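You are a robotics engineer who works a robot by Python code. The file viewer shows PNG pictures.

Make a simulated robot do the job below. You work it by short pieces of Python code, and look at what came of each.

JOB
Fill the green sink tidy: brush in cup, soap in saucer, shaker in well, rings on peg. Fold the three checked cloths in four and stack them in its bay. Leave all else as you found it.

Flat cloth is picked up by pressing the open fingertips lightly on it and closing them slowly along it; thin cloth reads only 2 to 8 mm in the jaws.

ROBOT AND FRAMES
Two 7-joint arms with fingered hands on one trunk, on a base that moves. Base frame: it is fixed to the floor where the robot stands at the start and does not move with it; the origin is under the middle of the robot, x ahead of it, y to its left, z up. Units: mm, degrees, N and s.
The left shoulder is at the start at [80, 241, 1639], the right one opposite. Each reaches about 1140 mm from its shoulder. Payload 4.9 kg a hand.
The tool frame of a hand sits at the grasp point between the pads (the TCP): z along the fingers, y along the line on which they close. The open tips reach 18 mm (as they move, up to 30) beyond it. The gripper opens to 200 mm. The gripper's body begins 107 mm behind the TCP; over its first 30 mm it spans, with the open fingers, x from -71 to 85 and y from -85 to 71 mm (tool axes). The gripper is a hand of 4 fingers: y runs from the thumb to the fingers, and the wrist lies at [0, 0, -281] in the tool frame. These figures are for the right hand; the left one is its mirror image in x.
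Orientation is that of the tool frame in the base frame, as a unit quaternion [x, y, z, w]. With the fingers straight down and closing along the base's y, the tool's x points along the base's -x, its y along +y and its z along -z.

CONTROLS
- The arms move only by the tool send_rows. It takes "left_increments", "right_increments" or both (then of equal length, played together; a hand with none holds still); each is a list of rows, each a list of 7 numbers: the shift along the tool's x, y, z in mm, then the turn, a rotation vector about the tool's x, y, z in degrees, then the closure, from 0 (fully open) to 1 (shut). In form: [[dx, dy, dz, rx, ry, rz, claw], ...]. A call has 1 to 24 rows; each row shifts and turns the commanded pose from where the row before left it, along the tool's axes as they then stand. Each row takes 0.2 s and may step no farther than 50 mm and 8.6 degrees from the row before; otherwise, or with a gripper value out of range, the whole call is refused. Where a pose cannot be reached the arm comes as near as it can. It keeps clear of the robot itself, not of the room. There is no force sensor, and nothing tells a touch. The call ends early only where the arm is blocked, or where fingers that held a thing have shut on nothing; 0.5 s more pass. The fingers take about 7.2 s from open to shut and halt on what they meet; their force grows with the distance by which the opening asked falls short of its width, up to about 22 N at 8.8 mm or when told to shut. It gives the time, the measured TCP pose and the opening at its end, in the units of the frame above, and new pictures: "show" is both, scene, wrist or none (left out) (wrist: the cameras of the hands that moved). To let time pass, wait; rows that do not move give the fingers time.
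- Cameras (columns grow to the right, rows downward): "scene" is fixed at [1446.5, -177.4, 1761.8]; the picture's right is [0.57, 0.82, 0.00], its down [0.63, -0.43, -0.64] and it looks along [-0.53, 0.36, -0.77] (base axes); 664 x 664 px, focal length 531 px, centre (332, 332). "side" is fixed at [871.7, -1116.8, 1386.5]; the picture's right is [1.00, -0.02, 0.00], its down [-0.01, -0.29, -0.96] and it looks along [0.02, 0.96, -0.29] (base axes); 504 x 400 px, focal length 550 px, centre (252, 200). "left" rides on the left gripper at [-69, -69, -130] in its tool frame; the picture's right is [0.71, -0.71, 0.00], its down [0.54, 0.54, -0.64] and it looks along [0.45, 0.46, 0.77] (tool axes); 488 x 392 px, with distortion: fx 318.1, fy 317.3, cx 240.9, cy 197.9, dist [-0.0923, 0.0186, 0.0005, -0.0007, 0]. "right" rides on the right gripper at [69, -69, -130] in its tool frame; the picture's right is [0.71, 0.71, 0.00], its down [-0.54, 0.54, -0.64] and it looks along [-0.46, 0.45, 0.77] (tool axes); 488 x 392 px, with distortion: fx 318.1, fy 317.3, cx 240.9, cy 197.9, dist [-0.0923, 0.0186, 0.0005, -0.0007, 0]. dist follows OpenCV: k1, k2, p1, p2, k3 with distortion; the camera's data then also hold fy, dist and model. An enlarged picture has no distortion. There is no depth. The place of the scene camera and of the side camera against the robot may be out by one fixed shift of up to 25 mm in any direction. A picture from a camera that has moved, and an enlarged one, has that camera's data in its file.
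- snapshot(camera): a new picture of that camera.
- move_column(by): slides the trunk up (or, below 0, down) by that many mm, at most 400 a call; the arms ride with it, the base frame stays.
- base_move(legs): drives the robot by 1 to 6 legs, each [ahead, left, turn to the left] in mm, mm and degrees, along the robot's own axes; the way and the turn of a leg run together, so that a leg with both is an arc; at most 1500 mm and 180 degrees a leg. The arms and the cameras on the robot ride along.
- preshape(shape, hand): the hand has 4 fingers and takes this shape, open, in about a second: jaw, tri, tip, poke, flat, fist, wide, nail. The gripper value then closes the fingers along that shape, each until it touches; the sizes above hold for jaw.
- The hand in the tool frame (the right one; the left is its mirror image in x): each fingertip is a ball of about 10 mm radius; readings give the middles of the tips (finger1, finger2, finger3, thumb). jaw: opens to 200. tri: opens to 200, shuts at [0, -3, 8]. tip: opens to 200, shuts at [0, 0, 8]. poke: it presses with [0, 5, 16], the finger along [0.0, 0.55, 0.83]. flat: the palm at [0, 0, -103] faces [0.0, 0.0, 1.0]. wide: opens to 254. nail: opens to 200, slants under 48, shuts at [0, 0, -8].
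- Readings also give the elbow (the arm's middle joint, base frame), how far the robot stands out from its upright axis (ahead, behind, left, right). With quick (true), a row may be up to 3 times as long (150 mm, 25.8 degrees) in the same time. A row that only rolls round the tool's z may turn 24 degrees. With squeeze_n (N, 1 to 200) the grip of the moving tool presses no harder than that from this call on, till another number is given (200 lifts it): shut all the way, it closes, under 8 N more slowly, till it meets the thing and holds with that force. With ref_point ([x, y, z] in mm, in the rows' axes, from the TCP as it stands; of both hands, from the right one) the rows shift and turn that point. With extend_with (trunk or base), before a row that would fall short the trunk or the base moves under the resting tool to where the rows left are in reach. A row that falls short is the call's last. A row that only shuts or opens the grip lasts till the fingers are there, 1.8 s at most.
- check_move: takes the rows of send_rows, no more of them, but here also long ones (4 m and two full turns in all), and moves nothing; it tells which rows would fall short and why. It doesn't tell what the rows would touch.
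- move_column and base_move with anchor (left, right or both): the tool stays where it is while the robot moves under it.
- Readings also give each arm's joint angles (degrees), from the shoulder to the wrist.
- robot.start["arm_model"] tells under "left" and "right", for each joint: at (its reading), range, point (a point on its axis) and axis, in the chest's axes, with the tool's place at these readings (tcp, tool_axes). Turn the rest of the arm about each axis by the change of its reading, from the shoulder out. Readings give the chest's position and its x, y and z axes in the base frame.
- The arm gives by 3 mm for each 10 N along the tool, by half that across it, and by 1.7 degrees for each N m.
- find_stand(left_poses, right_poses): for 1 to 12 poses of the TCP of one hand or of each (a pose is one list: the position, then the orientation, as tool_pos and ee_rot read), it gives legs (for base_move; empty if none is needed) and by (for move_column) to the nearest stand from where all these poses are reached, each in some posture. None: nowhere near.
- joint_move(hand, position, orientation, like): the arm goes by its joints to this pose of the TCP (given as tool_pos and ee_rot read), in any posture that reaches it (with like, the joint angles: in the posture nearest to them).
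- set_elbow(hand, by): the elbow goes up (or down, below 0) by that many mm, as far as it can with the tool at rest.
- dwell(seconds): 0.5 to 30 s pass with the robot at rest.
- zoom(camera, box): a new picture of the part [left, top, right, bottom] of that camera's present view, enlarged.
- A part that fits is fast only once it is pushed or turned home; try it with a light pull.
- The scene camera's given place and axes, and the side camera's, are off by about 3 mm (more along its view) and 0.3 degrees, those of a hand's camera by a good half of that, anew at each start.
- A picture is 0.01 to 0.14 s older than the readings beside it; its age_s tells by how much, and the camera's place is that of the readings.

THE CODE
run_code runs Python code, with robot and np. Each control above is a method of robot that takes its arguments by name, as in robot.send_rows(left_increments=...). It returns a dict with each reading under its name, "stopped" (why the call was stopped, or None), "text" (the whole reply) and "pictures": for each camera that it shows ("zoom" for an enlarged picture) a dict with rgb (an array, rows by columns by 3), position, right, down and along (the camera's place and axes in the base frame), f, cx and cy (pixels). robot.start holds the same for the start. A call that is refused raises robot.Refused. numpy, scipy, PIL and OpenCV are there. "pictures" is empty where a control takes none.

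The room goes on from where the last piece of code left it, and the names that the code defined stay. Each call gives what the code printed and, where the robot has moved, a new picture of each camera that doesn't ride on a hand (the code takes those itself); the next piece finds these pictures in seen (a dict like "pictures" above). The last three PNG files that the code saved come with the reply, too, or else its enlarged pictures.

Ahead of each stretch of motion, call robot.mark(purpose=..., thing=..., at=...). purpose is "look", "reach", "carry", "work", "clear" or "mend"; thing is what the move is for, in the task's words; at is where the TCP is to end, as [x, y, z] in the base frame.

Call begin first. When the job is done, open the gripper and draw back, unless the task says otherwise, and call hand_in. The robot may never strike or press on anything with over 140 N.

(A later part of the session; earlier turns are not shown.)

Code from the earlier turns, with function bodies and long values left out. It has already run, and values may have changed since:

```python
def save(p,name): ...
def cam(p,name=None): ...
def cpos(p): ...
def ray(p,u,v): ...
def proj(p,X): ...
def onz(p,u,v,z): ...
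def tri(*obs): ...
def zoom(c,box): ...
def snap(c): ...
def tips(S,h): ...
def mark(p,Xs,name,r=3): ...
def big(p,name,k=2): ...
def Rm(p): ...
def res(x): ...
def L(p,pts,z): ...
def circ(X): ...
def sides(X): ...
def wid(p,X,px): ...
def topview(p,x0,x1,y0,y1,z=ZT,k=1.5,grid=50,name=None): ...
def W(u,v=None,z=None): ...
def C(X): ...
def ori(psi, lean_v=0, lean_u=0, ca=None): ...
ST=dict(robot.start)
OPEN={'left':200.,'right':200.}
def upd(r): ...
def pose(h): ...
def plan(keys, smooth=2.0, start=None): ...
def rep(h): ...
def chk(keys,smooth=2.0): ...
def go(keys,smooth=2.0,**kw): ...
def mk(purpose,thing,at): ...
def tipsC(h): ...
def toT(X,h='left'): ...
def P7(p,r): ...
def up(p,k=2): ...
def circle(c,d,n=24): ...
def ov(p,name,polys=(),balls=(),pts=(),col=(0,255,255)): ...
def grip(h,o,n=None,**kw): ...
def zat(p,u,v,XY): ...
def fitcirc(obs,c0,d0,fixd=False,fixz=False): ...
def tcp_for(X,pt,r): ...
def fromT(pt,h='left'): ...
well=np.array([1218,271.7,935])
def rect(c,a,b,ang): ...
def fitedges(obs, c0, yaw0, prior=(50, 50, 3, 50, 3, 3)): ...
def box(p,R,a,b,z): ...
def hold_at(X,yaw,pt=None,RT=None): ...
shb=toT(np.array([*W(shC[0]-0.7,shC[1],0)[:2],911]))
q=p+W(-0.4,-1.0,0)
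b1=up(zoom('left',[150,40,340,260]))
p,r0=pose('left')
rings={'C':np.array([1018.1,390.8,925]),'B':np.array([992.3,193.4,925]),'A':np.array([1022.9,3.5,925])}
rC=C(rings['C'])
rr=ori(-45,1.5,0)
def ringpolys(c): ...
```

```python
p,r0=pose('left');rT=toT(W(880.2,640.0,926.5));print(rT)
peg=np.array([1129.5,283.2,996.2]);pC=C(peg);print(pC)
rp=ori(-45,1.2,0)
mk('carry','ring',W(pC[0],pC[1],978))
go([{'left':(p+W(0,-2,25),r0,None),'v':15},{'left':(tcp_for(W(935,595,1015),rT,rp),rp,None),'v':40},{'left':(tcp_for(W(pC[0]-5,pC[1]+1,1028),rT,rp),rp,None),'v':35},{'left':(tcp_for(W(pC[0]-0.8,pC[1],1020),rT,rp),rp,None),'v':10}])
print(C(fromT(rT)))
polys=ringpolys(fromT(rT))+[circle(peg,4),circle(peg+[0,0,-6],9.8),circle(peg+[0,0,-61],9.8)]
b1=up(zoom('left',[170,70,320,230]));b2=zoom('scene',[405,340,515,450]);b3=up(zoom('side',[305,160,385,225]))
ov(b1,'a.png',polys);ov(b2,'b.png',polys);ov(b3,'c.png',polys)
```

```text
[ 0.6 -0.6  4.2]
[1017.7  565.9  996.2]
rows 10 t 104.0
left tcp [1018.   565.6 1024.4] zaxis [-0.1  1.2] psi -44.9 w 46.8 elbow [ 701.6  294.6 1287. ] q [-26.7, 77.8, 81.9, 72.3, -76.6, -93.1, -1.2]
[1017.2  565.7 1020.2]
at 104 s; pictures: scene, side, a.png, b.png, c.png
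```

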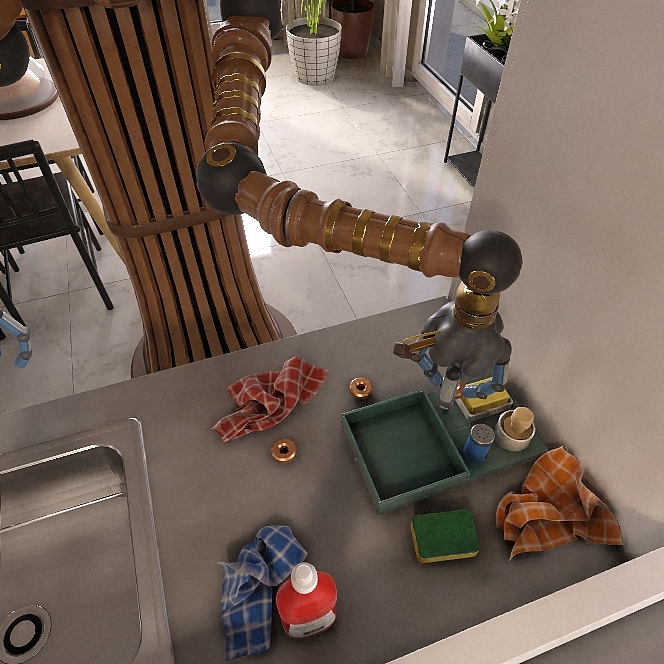

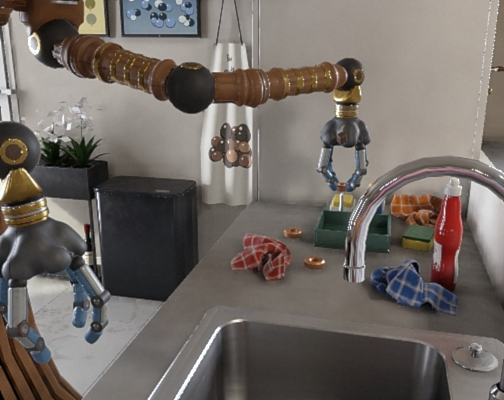

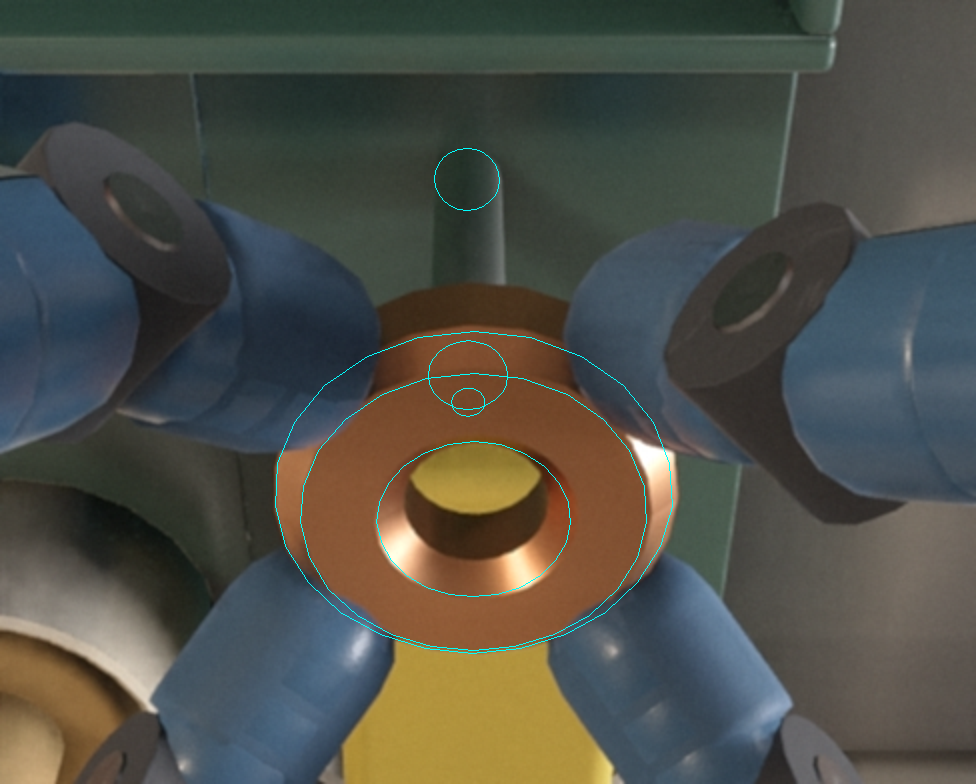

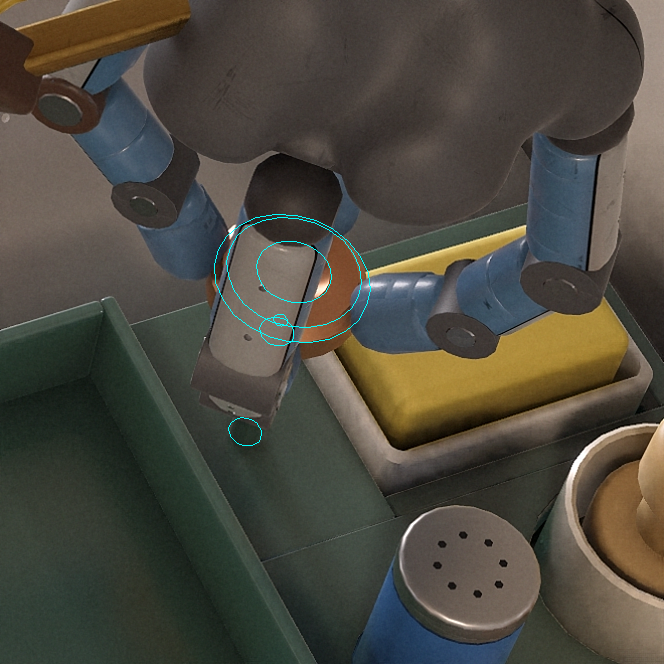

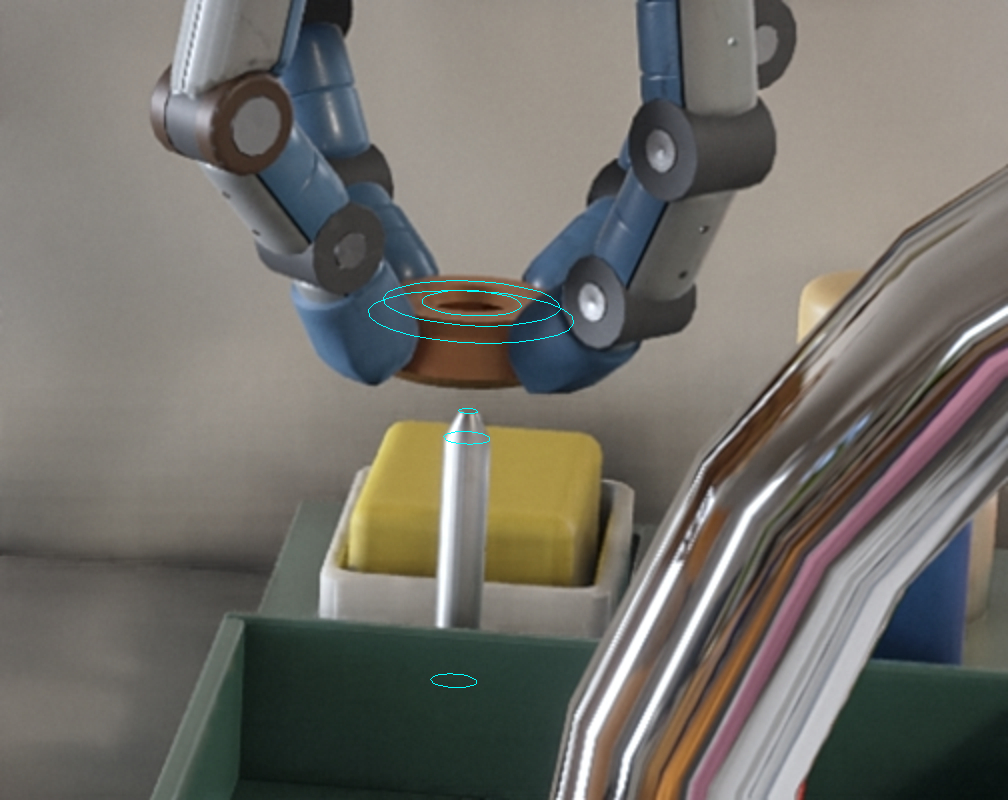

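```python
def ring_down():
    p,r0=pose('left');c=fromT(rT);d=W(pC[0]-0.2,pC[1],0)-c;d[2]=0;q=p+d
    go([{'left':(q+[0,0,-6],r0,None),'v':6},{'left':(np.r_[q[:2],977],r0,None),'v':13}])
    p,r0=pose('left');mk('clear','ring',p+[0,0,52])
    return p,r0
def ring_fetch(p,r0,name):
    global rT
    rC=C(rings[name]);dirn=(rC-C(p))*[1,1,0];dirn/=np.linalg.norm(dirn)
    go([{'left':(p,r0,56)},{'left':(p+[0,0,50],r0,58),'v':25}],smooth=1.5)
    mk('reach','ring',W(rC[0],rC[1],930))
    go([{'left':(p+[0,0,58]+W(dirn*45),r0,58),'v':35},{'left':(W(rC[0],rC[1],1000)-W(dirn*15),ori(-45),58)},{'left':(W(rC[0]-0.6,rC[1],958),ori(-45),58),'v':22}])
    ov(up(zoom('left',[150,40,340,260])),'a.png',ringpolys(rings[name]))
    return rC
p,r0=ring_down()
rC=ring_fetch(p,r0,'B')
save(zoom('scene',[425,355,555,485]),'b.png')
```

```text
rows 7 t 105.7
left tcp [1018.6  565.9  977.1] zaxis [-0.   1.2] psi -45.0 w 46.8 elbow [ 697.2  299.7 1261. ] q [-26.3, 74.4, 83.1, 70.6, -73.8, -90.4, -0.1]
rows 8 t 108.4
left tcp [1018.6  566.5 1026.3] zaxis [-0.   1.2] psi -45.0 w 57.7 elbow [ 701.4  295.6 1286. ] q [-26.6, 77.5, 81.3, 72.4, -76.1, -93.5, -1.2]
rows 8 t 110.3
left tcp [908.1 443.  957.5] zaxis [0.3 0.3] psi -45.0 w 57.7 elbow [ 605.2  160.1 1231. ] q [-48.9, 70.9, 89.3, 96.8, -70.9, -92.6, -4.2]
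at 110 s; pictures: scene, side, a.png, b.png
```

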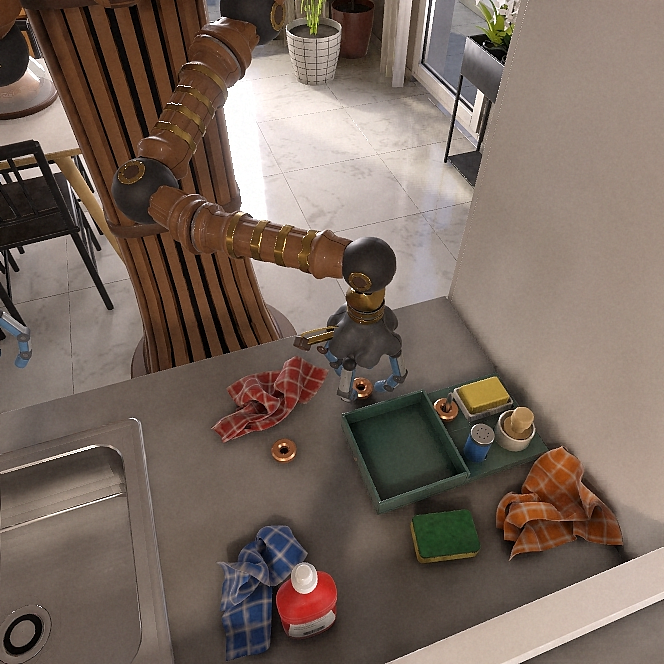

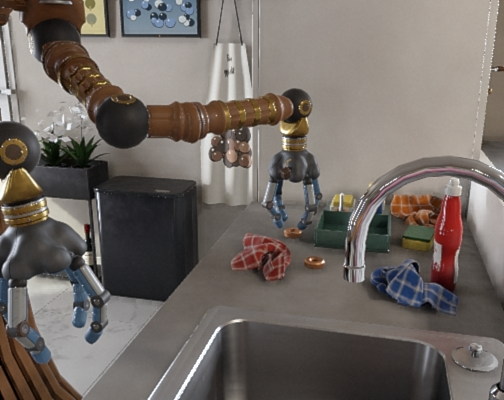

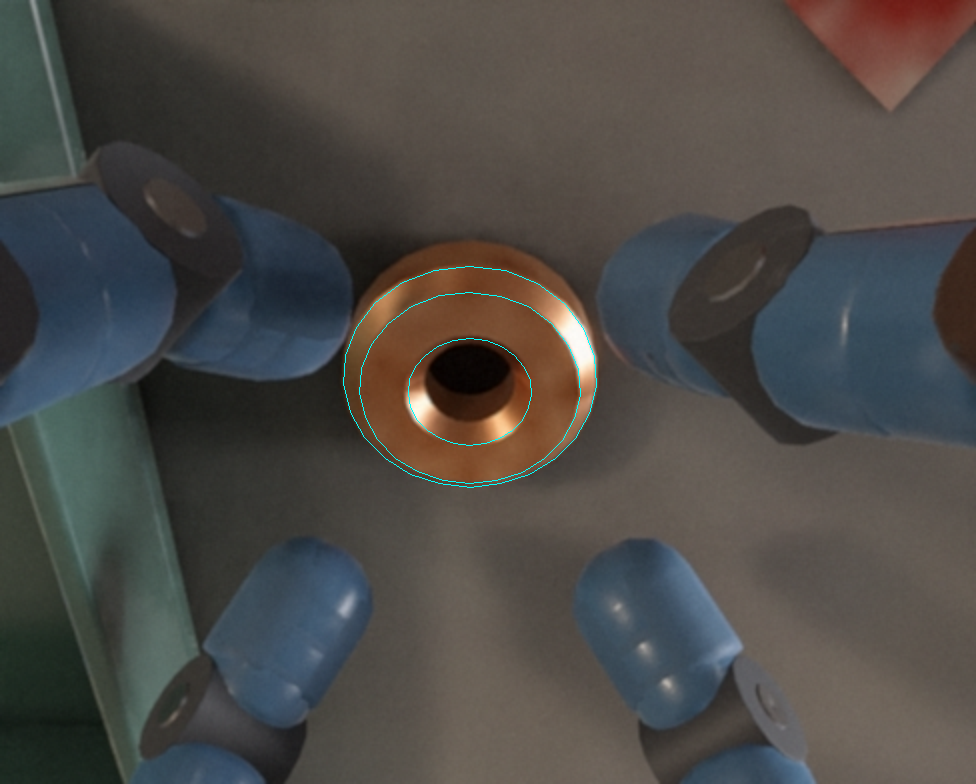

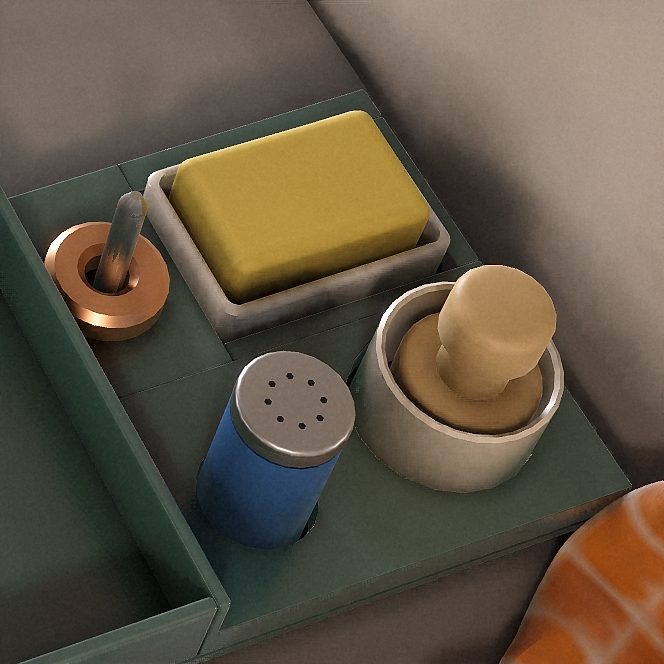

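```python
def ring_up(rC):
    global rT
    go([{'left':(W(rC[0]-0.3,rC[1],930.5),ori(-45),56),'v':10}])
    grip('left',35);tp=np.array(ST['left_fingertips']);rT=np.r_[tp[:,:2].mean(0)+[0.4,-0.1],4.2];print(rT)
    p,r0=pose('left');rp=ori(-45);dirn=(pC-rC)*[1,1,0];dirn/=np.linalg.norm(dirn)
    mk('carry','ring',W(pC[0],pC[1],978))
    go([{'left':(p+[0,0,25],r0,None),'v':15},{'left':(W(rC[0],rC[1],1005)+W(dirn*25),rp,None),'v':40},{'left':(W(pC[0],pC[1],1034)-W(dirn*55),rp,None),'v':40},{'left':(tcp_for(W(pC[0],pC[1],1028),rT,rp)-W(dirn*4),rp,None),'v':30},{'left':(tcp_for(W(pC[0]-0.4,pC[1],1020),rT,rp),rp,None),'v':10}])
    print(C(fromT(rT)))
    polys=ringpolys(fromT(rT))+[circle(peg,4),circle(peg+[0,0,-6],9.8)]
    b1=up(zoom('left',[170,70,320,230]));b3=up(zoom('side',[305,160,385,225]))
    ov(b1,'a.png',polys);ov(b3,'c.png',polys)
ring_up(rC)
```

```text
rows 5 t 111.6
left tcp [908.4 443.5 931. ] zaxis [-0.3 -0.1] psi -44.9 w 57.7 elbow [ 604.6  166.1 1218. ] q [-48.5, 69.3, 90.7, 95.1, -69.2, -91.5, -3.3]
grip None 112.9 44.9 [[-27.0, -0.6, 5.6], [-0.3, 25.6, 6.3], [27.9, 0.5, 5.8], [-0.2, -27.3, 6.7]]
[ 0.5 -0.6  4.2]
rows 10 t 115.3
left tcp [1017.5  566.7 1024.1] zaxis [-0.3 -0.2] psi -44.9 w 45.6 elbow [ 704.2  300.5 1287. ] q [-25.9, 77.8, 81.8, 71.9, -75.7, -94.2, -1.5]
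[1016.7  566.6 1019.9]
at 115 s; pictures: scene, side, a.png, c.png
```

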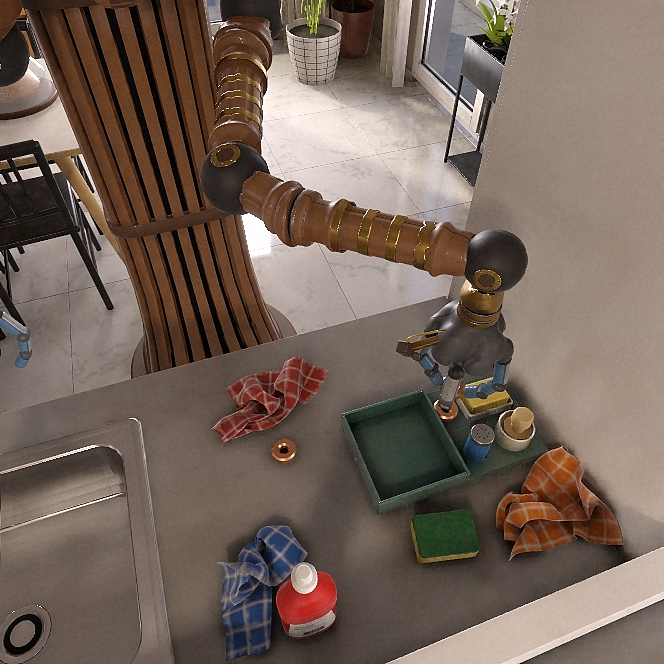

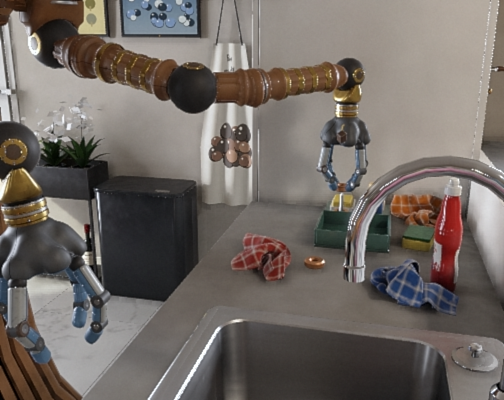

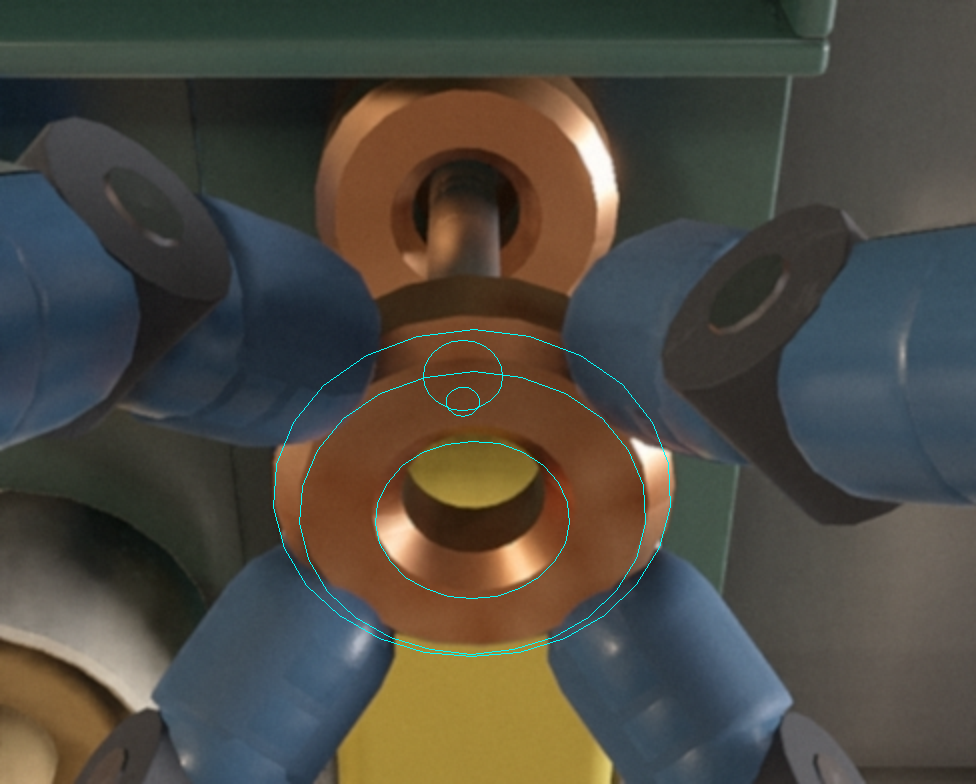

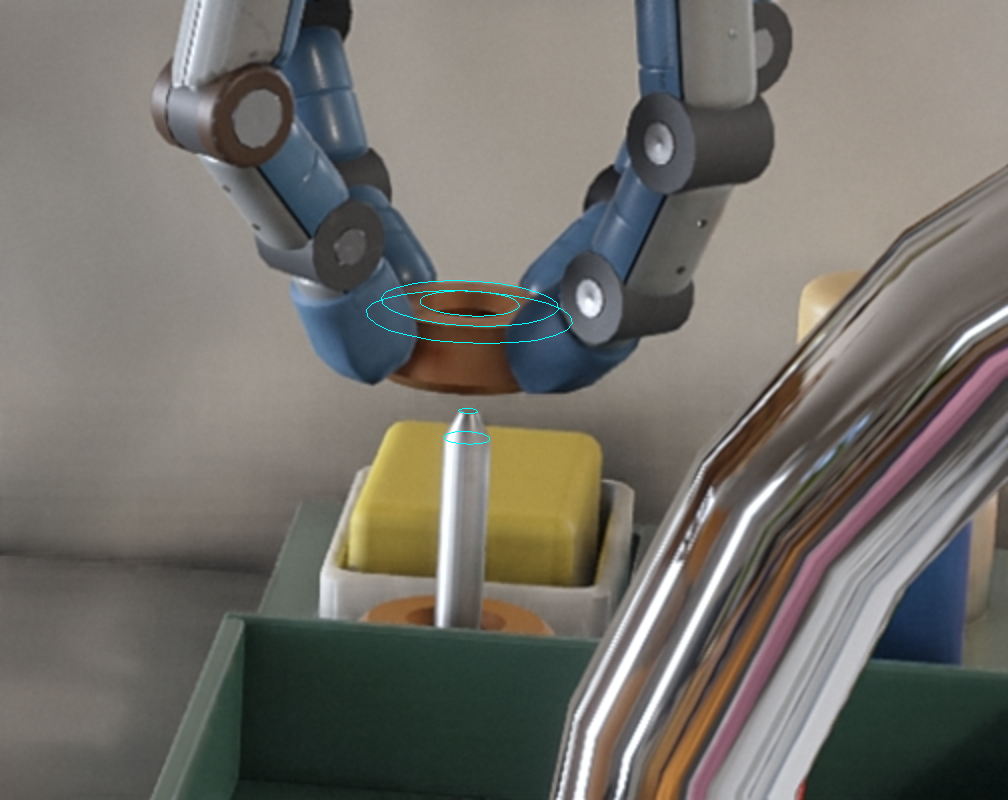

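```python
p,r0=ring_down()
rC=ring_fetch(p,r0,'A')
save(zoom('scene',[425,355,555,485]),'b.png')
```

```text
rows 7 t 117.0
left tcp [1018.4  565.8  975.9] zaxis [-0.3 -0.1] psi -45.0 w 45.6 elbow [ 700.   304.6 1265. ] q [-25.7, 75.0, 84.0, 70.1, -73.8, -90.8, -0.5]
rows 8 t 119.5
left tcp [1018.4  565.8 1026.7] zaxis [-0.1 -0.1] psi -44.9 w 57.7 elbow [ 704.7  298.6 1291. ] q [-26.1, 78.4, 82.3, 72.0, -76.4, -93.9, -1.6]
rows 11 t 122.3
left tcp [986.7 268.2 958. ] zaxis [0. 0.] psi -44.9 w 57.7 elbow [ 593.   136.1 1255. ] q [-52.2, 73.9, 86.3, 75.6, -73.3, -89.5, 20.2]
at 122 s; pictures: scene, side, a.png, b.png
```

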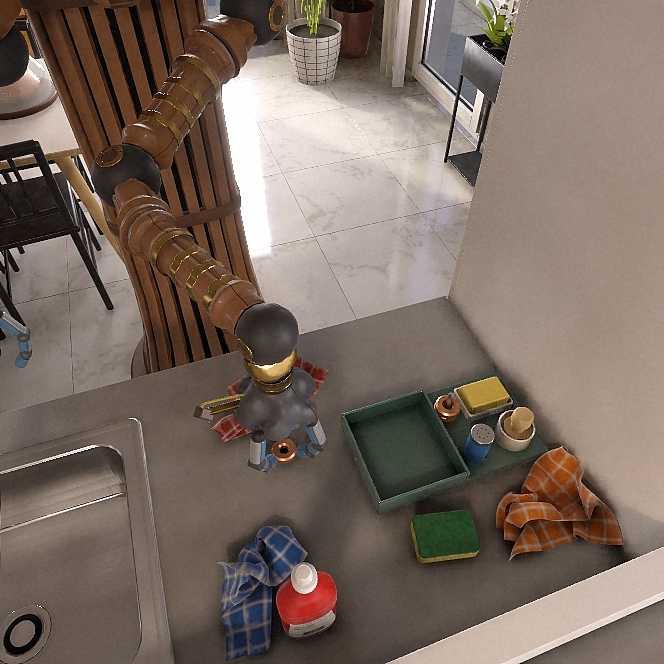

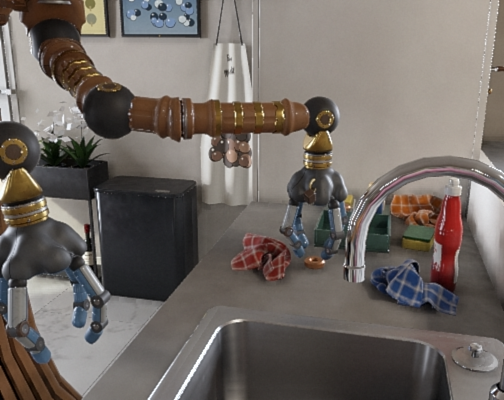

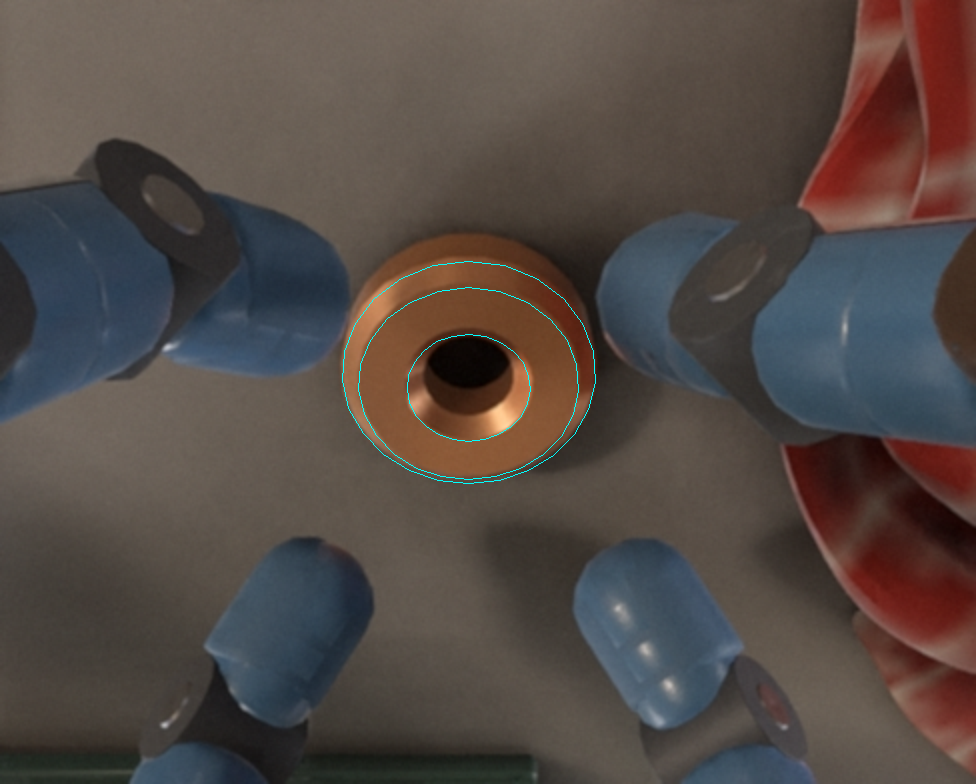

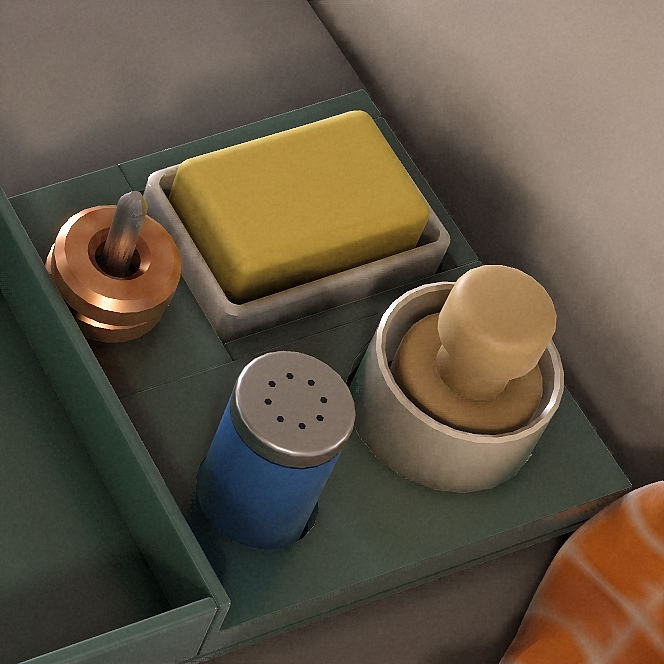

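```python
ring_up(rC)
```

```text
rows 5 t 123.8
left tcp [986.8 268.5 930.1] zaxis [0.  0.1] psi -44.9 w 58.1 elbow [ 592.6  141.2 1240. ] q [-51.9, 72.0, 87.0, 74.1, -71.7, -87.8, 21.0]
grip None 125.3 38.6 [[-27.6, 0.1, 7.1], [0.7, 27.7, 6.9], [27.0, 0.4, 6.9], [-0.2, -27.4, 7.8]]
[0.4 0.1 4.2]
rows 14 t 128.6
left tcp [1018.2  565.3 1025. ] zaxis [0.4 0.2] psi -45.0 w 38.6 elbow [ 702.4  295.9 1287. ] q [-26.5, 77.8, 81.8, 72.7, -75.6, -93.7, -1.7]
[1018.   565.6 1020.8]
at 129 s; pictures: scene, side, a.png, c.png
```

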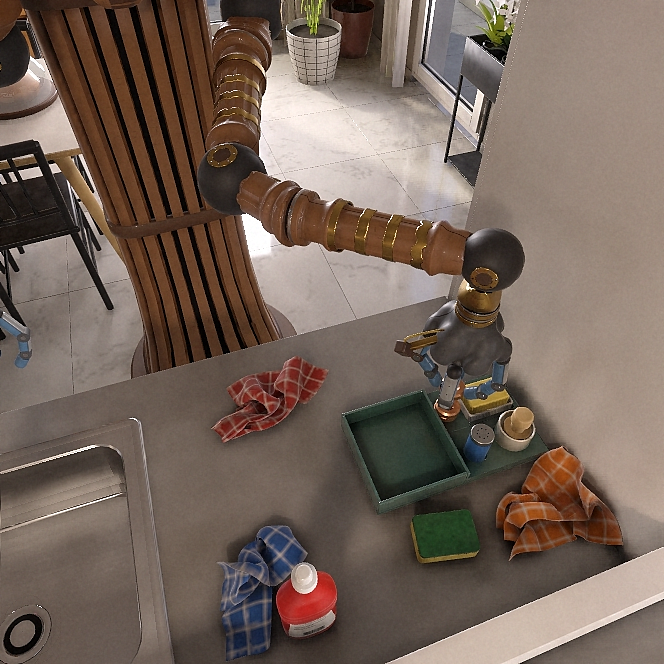

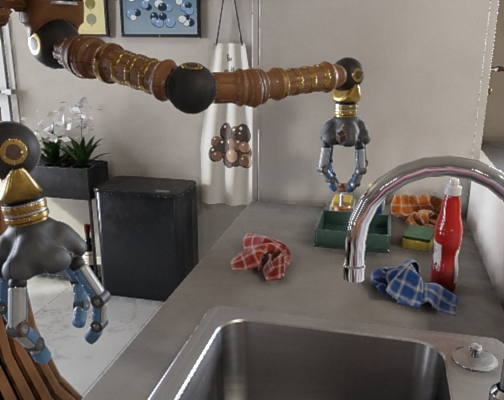

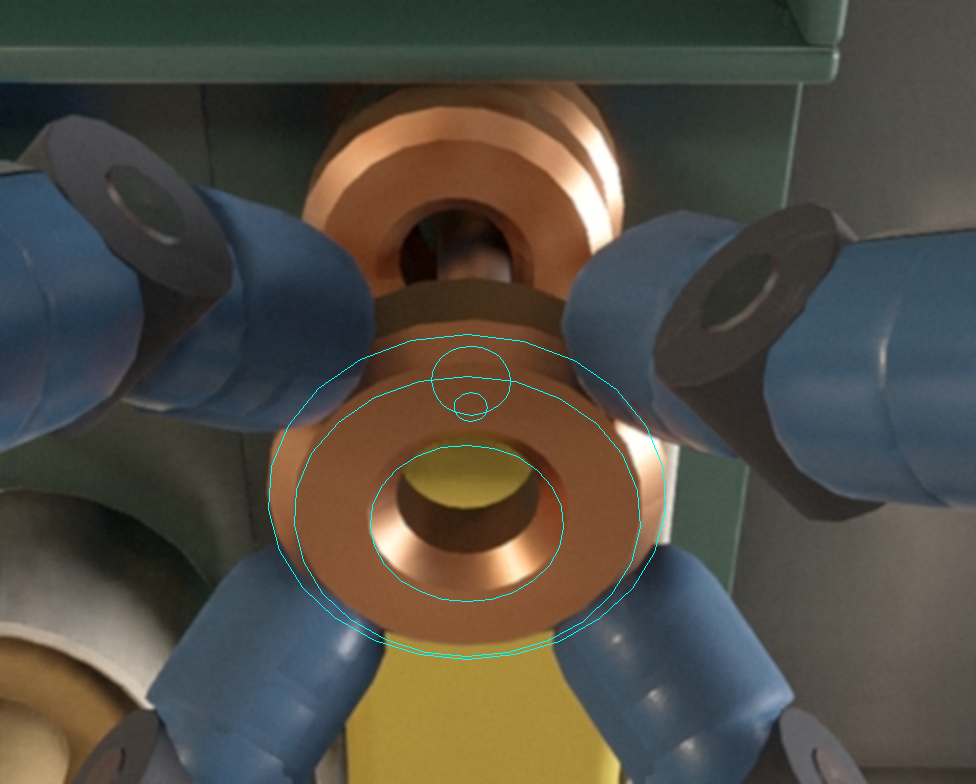

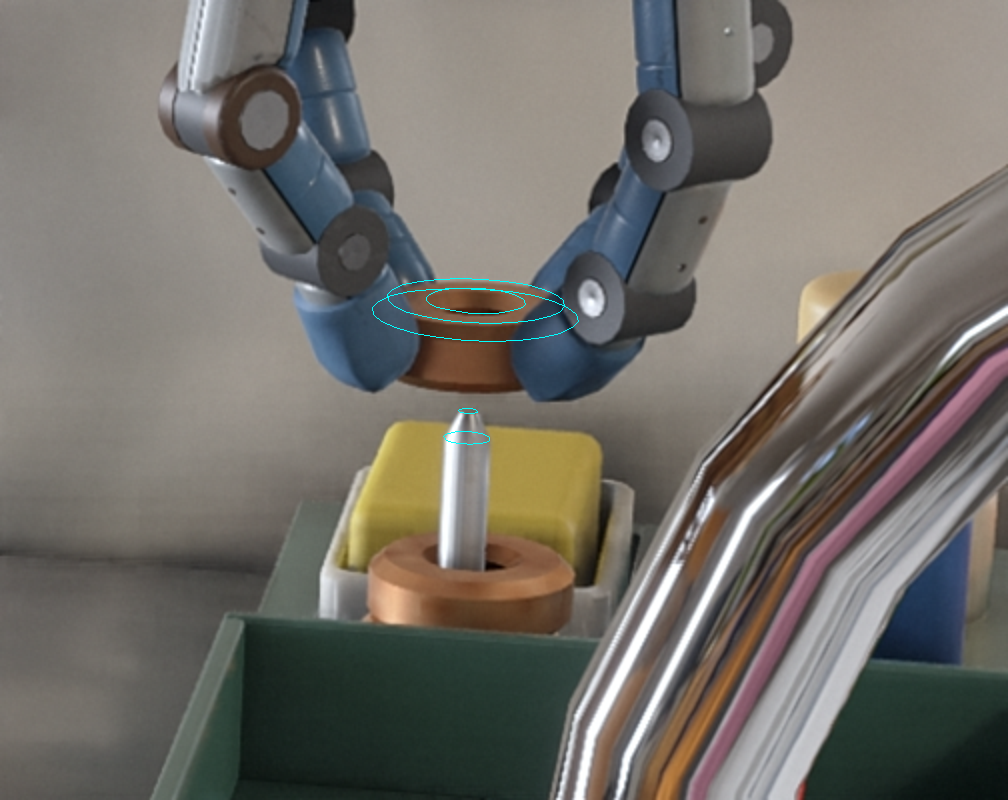

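```python
p,r0=pose('left');c=fromT(rT);d=W(pC[0]-0.4,pC[1]+0.3,0)-c;d[2]=0;q=p+d
go([{'left':(q+[0,0,-6],r0,None),'v':6},{'left':(np.r_[q[:2],985],r0,None),'v':13}])
p,r0=pose('left');mk('clear','ring',p+[0,0,55])
go([{'left':(p,r0,56)},{'left':(p+[0,0,55],r0,58),'v':25}],smooth=1.5)
save(up(zoom('side',[305,160,385,225])),'c.png')
rz=zoom('scene',[205,335,335,465]);save(up(rz,2),'a.png')
rs_=up(zoom('side',[222,222,302,286]));save(rs_,'b.png')
```

```text
rows 6 t 130.2
left tcp [1017.6  565.5  984.2] zaxis [0.4 0.2] psi -45.0 w 38.6 elbow [ 699.4  299.2 1268. ] q [-26.4, 75.5, 83.8, 71.5, -74.0, -90.8, -1.2]
rows 8 t 133.0
left tcp [1017.7  566.2 1039.5] zaxis [0.5 0.2] psi -45.0 w 57.3 elbow [ 703.8  294.2 1296. ] q [-26.6, 79.1, 81.8, 73.2, -76.7, -94.2, -2.3]
at 133 s; pictures: scene, side, c.png, a.png, b.png
```

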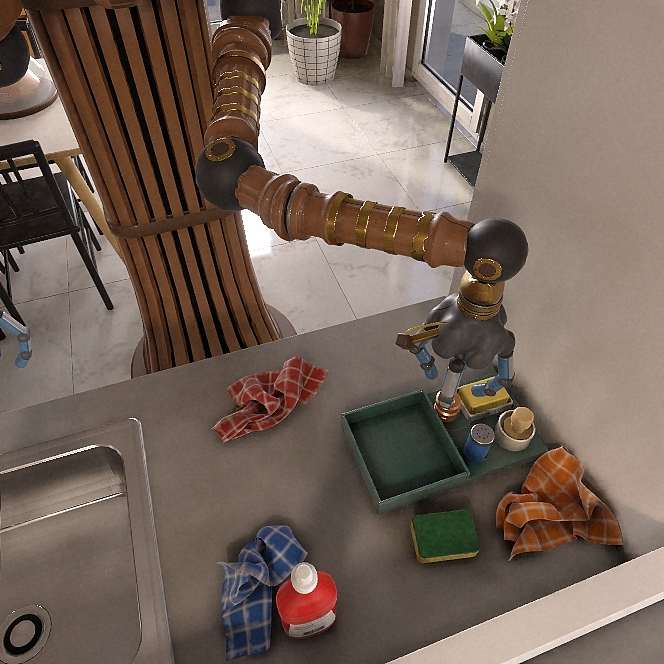

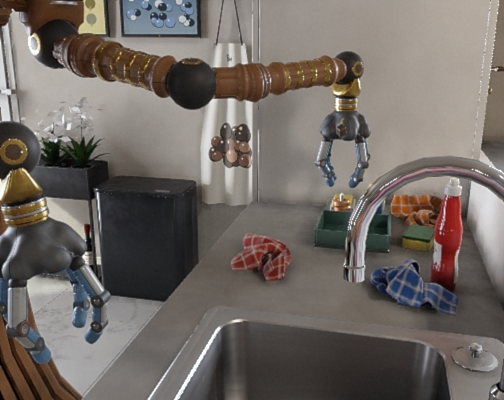

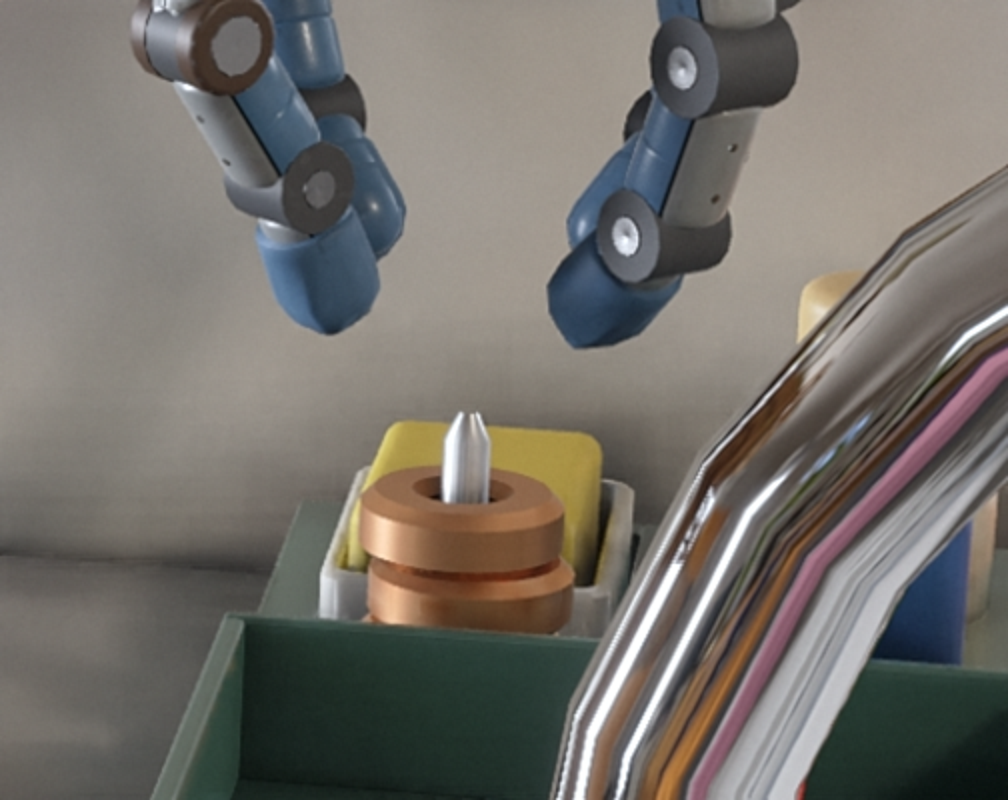

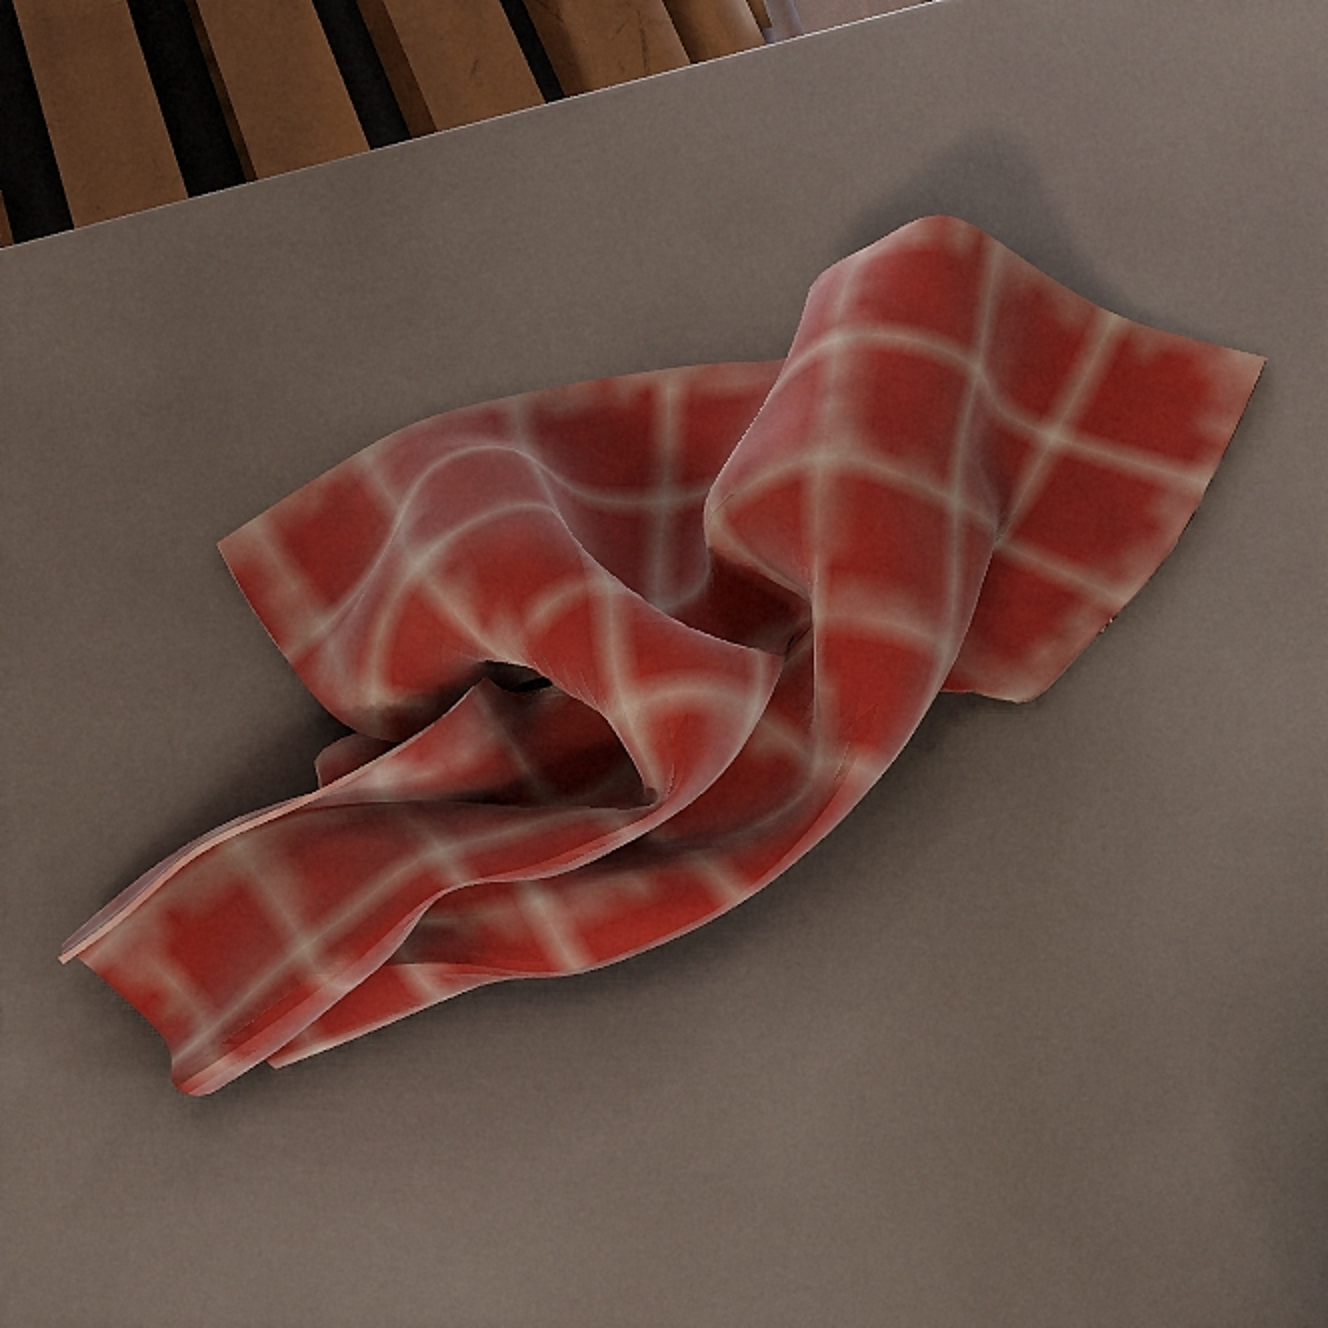

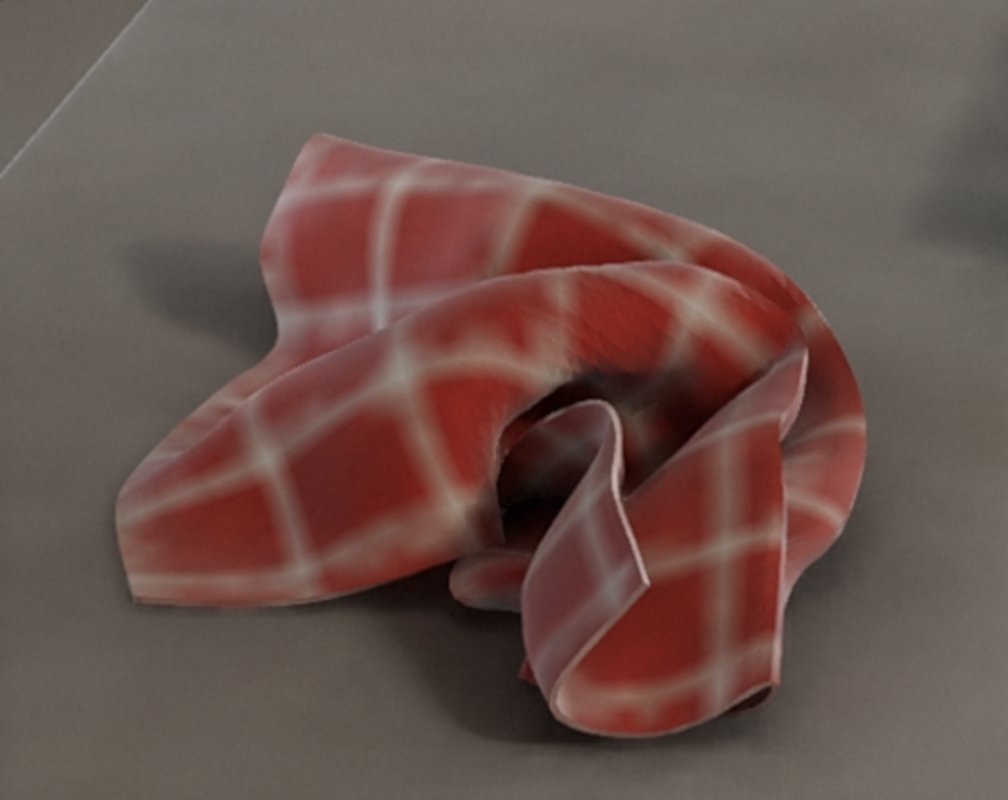

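```python
rz2=up(rz,2)
P1=C(onz(rz2,218,544,913));P2=C(onz(rz2,1267,358,913));print(P1,P2)
print('P1',[np.round(x,1) for x in (lambda t:(C(t[0]),t[1]))(tri((rz2,218,544),(rs_,135,600)))])
print('P3',[np.round(x,1) for x in (lambda t:(C(t[0]),t[1]))(tri((rz2,62,960),(rs_,646,585)))])
print('lines',[C(onz(rz2,*q,913)) for q in[(1110,315),(1053,433),(1205,483),(1122,605),(258,525),(362,455),(325,632)]])
mk('reach','red cloth',W(P2[0],P2[1],1000))
for h in('right','left'):
    r=upd(robot.preshape(shape='tip',hand=h));OPEN[h]=200.;print(r['stopped'],ST[h+'_fingertips'],ST[h+'_grip_width']);rep(h)
save(up(zoom('side',[0,60,450,400])),'a.png');save(zoom('scene',[330,230,590,490]),'b.png')
```

```text
[820.8 199.1 913. ] [845.  400.6 913. ]
P1 [array([820.2, 199.1, 911.6]), array([0.4, 0.4])]
P3 [array([918.5, 156. , 943.6]), array([0.3, 0.3])]
lines [array([825.2, 375. , 913. ]), array([848.3, 356. , 913. ]), array([868.9, 379.9, 913. ]), array([889.9, 356.4, 913. ]), array([819. , 207.2, 913. ]), array([809.7, 229.4, 913. ]), array([846.7, 213.9, 913. ])]
None [[141.5, 0.2, -8.8], [-0.7, 108.1, 8.8], [-142.4, 0.2, -11.2], [-0.2, -108.9, 9.4]] 193.1
right tcp [ 667.7 -207.3  966.9] zaxis [10.   0.6] psi 1.9 w 193.1 elbow [ 302.5 -475.9 1266. ] q [97.1, 77.3, -106.5, 139.4, 62.1, -82.0, -45.2]
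None [[-136.0, 0.1, -4.5], [0.3, 107.4, 8.9], [135.4, -0.7, -4.2], [0.0, -108.3, 9.3]] 193.1
left tcp [1017.6  566.3 1039.1] zaxis [0.4 0.2] psi -45.0 w 193.1 elbow [ 703.6  295.2 1296. ] q [-26.6, 79.0, 81.8, 73.2, -76.7, -94.2, -2.2]
at 135 s; pictures: scene, side, a.png, b.png
```

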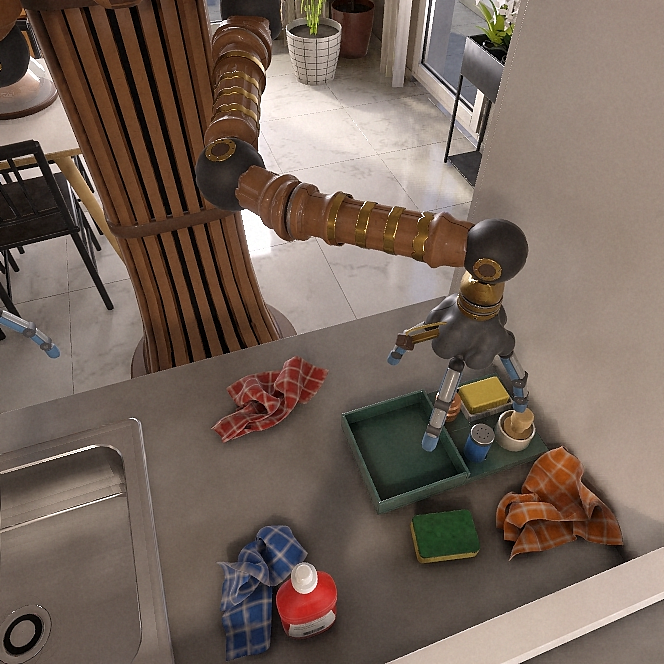

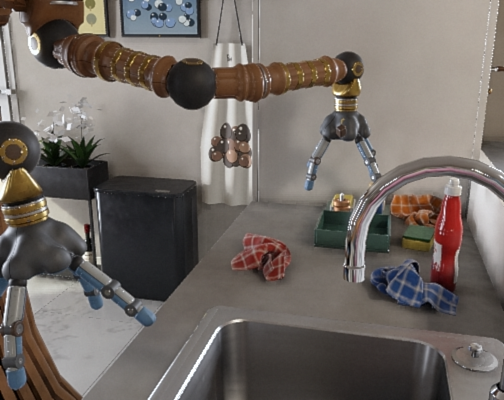

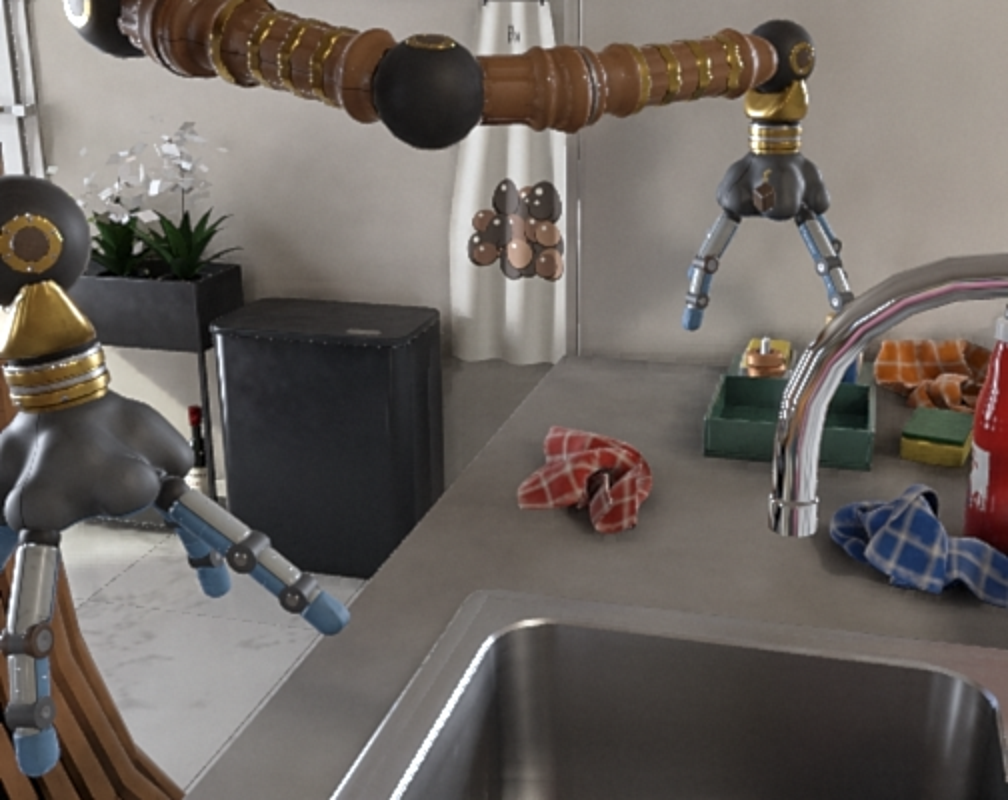

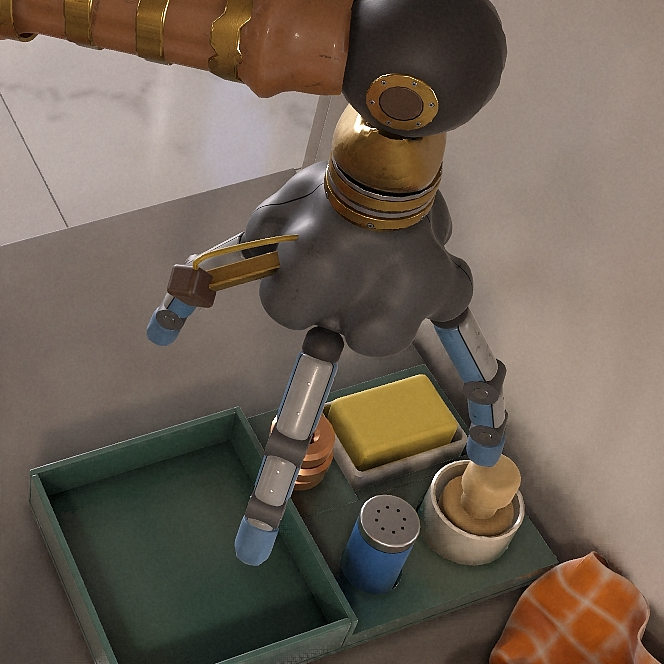

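```python
def az(a): return np.array([np.cos(np.radians(a)),np.sin(np.radians(a)),0])
gL=P2+15*az(232)+27*az(-39);print(gL)
mk('reach','red cloth',W(gL[0],gL[1],929))
keys=[{'left':(W(965,500,1045),ori(-60),160),'right':(W(720,-140,990),ori(30,0,5),160)},
      {'left':(W(870,395,1030),ori(-118),105),'right':(W(790,-20,1000),ori(92),105)},
      {'left':(W(gL[0],gL[1],985),ori(-128.5),76),'right':(W(800,0,1000),ori(105),76)}]
chk(keys);go(keys)
save(up(snap('left')),'a.png');save(up(snap('right')),'b.png');print(ST['left_fingertips'],ST['right_fingertips'])
```

```text
[856.8 371.8 913. ]
rows 25
every row is in reach
left fingertips at the last pose, as now bent (base frame): [[812.0, 56.0, 994.0], [987.0, 50.0, 978.0], [1035.0, 220.0, 993.0], [858.0, 226.0, 978.0]]
right fingertips at the last pose, as now bent (base frame): [[773.0, -353.0, 1014.0], [664.0, -207.0, 992.0], [773.0, -61.0, 1012.0], [883.0, -207.0, 992.0]]
rows 25 t 141.0
left tcp [855.9 372.1 987.2] zaxis [-0.3 -0. ] psi -128.6 w 74.1 elbow [ 546.3  101.9 1236. ] q [-60.1, 71.8, 88.9, 106.5, -72.7, -96.5, -85.9]
right tcp [799.9  -0.3 999.2] zaxis [-0.3 -0.2] psi 105.2 w 76.0 elbow [ 615.4 -361.  1342. ] q [52.9, 86.6, -100.6, 119.3, 81.8, -82.9, -125.8]
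[[-145.7, 0.4, -12.2], [0.3, 46.8, 7.4], [144.9, -0.7, -12.2], [-0.3, -47.5, 7.9]] [[146.2, 0.0, -13.1], [-0.2, 48.3, 7.6], [-146.1, 0.7, -12.7], [-0.1, -48.1, 8.1]]
at 141 s; pictures: scene, side, a.png, b.png
```

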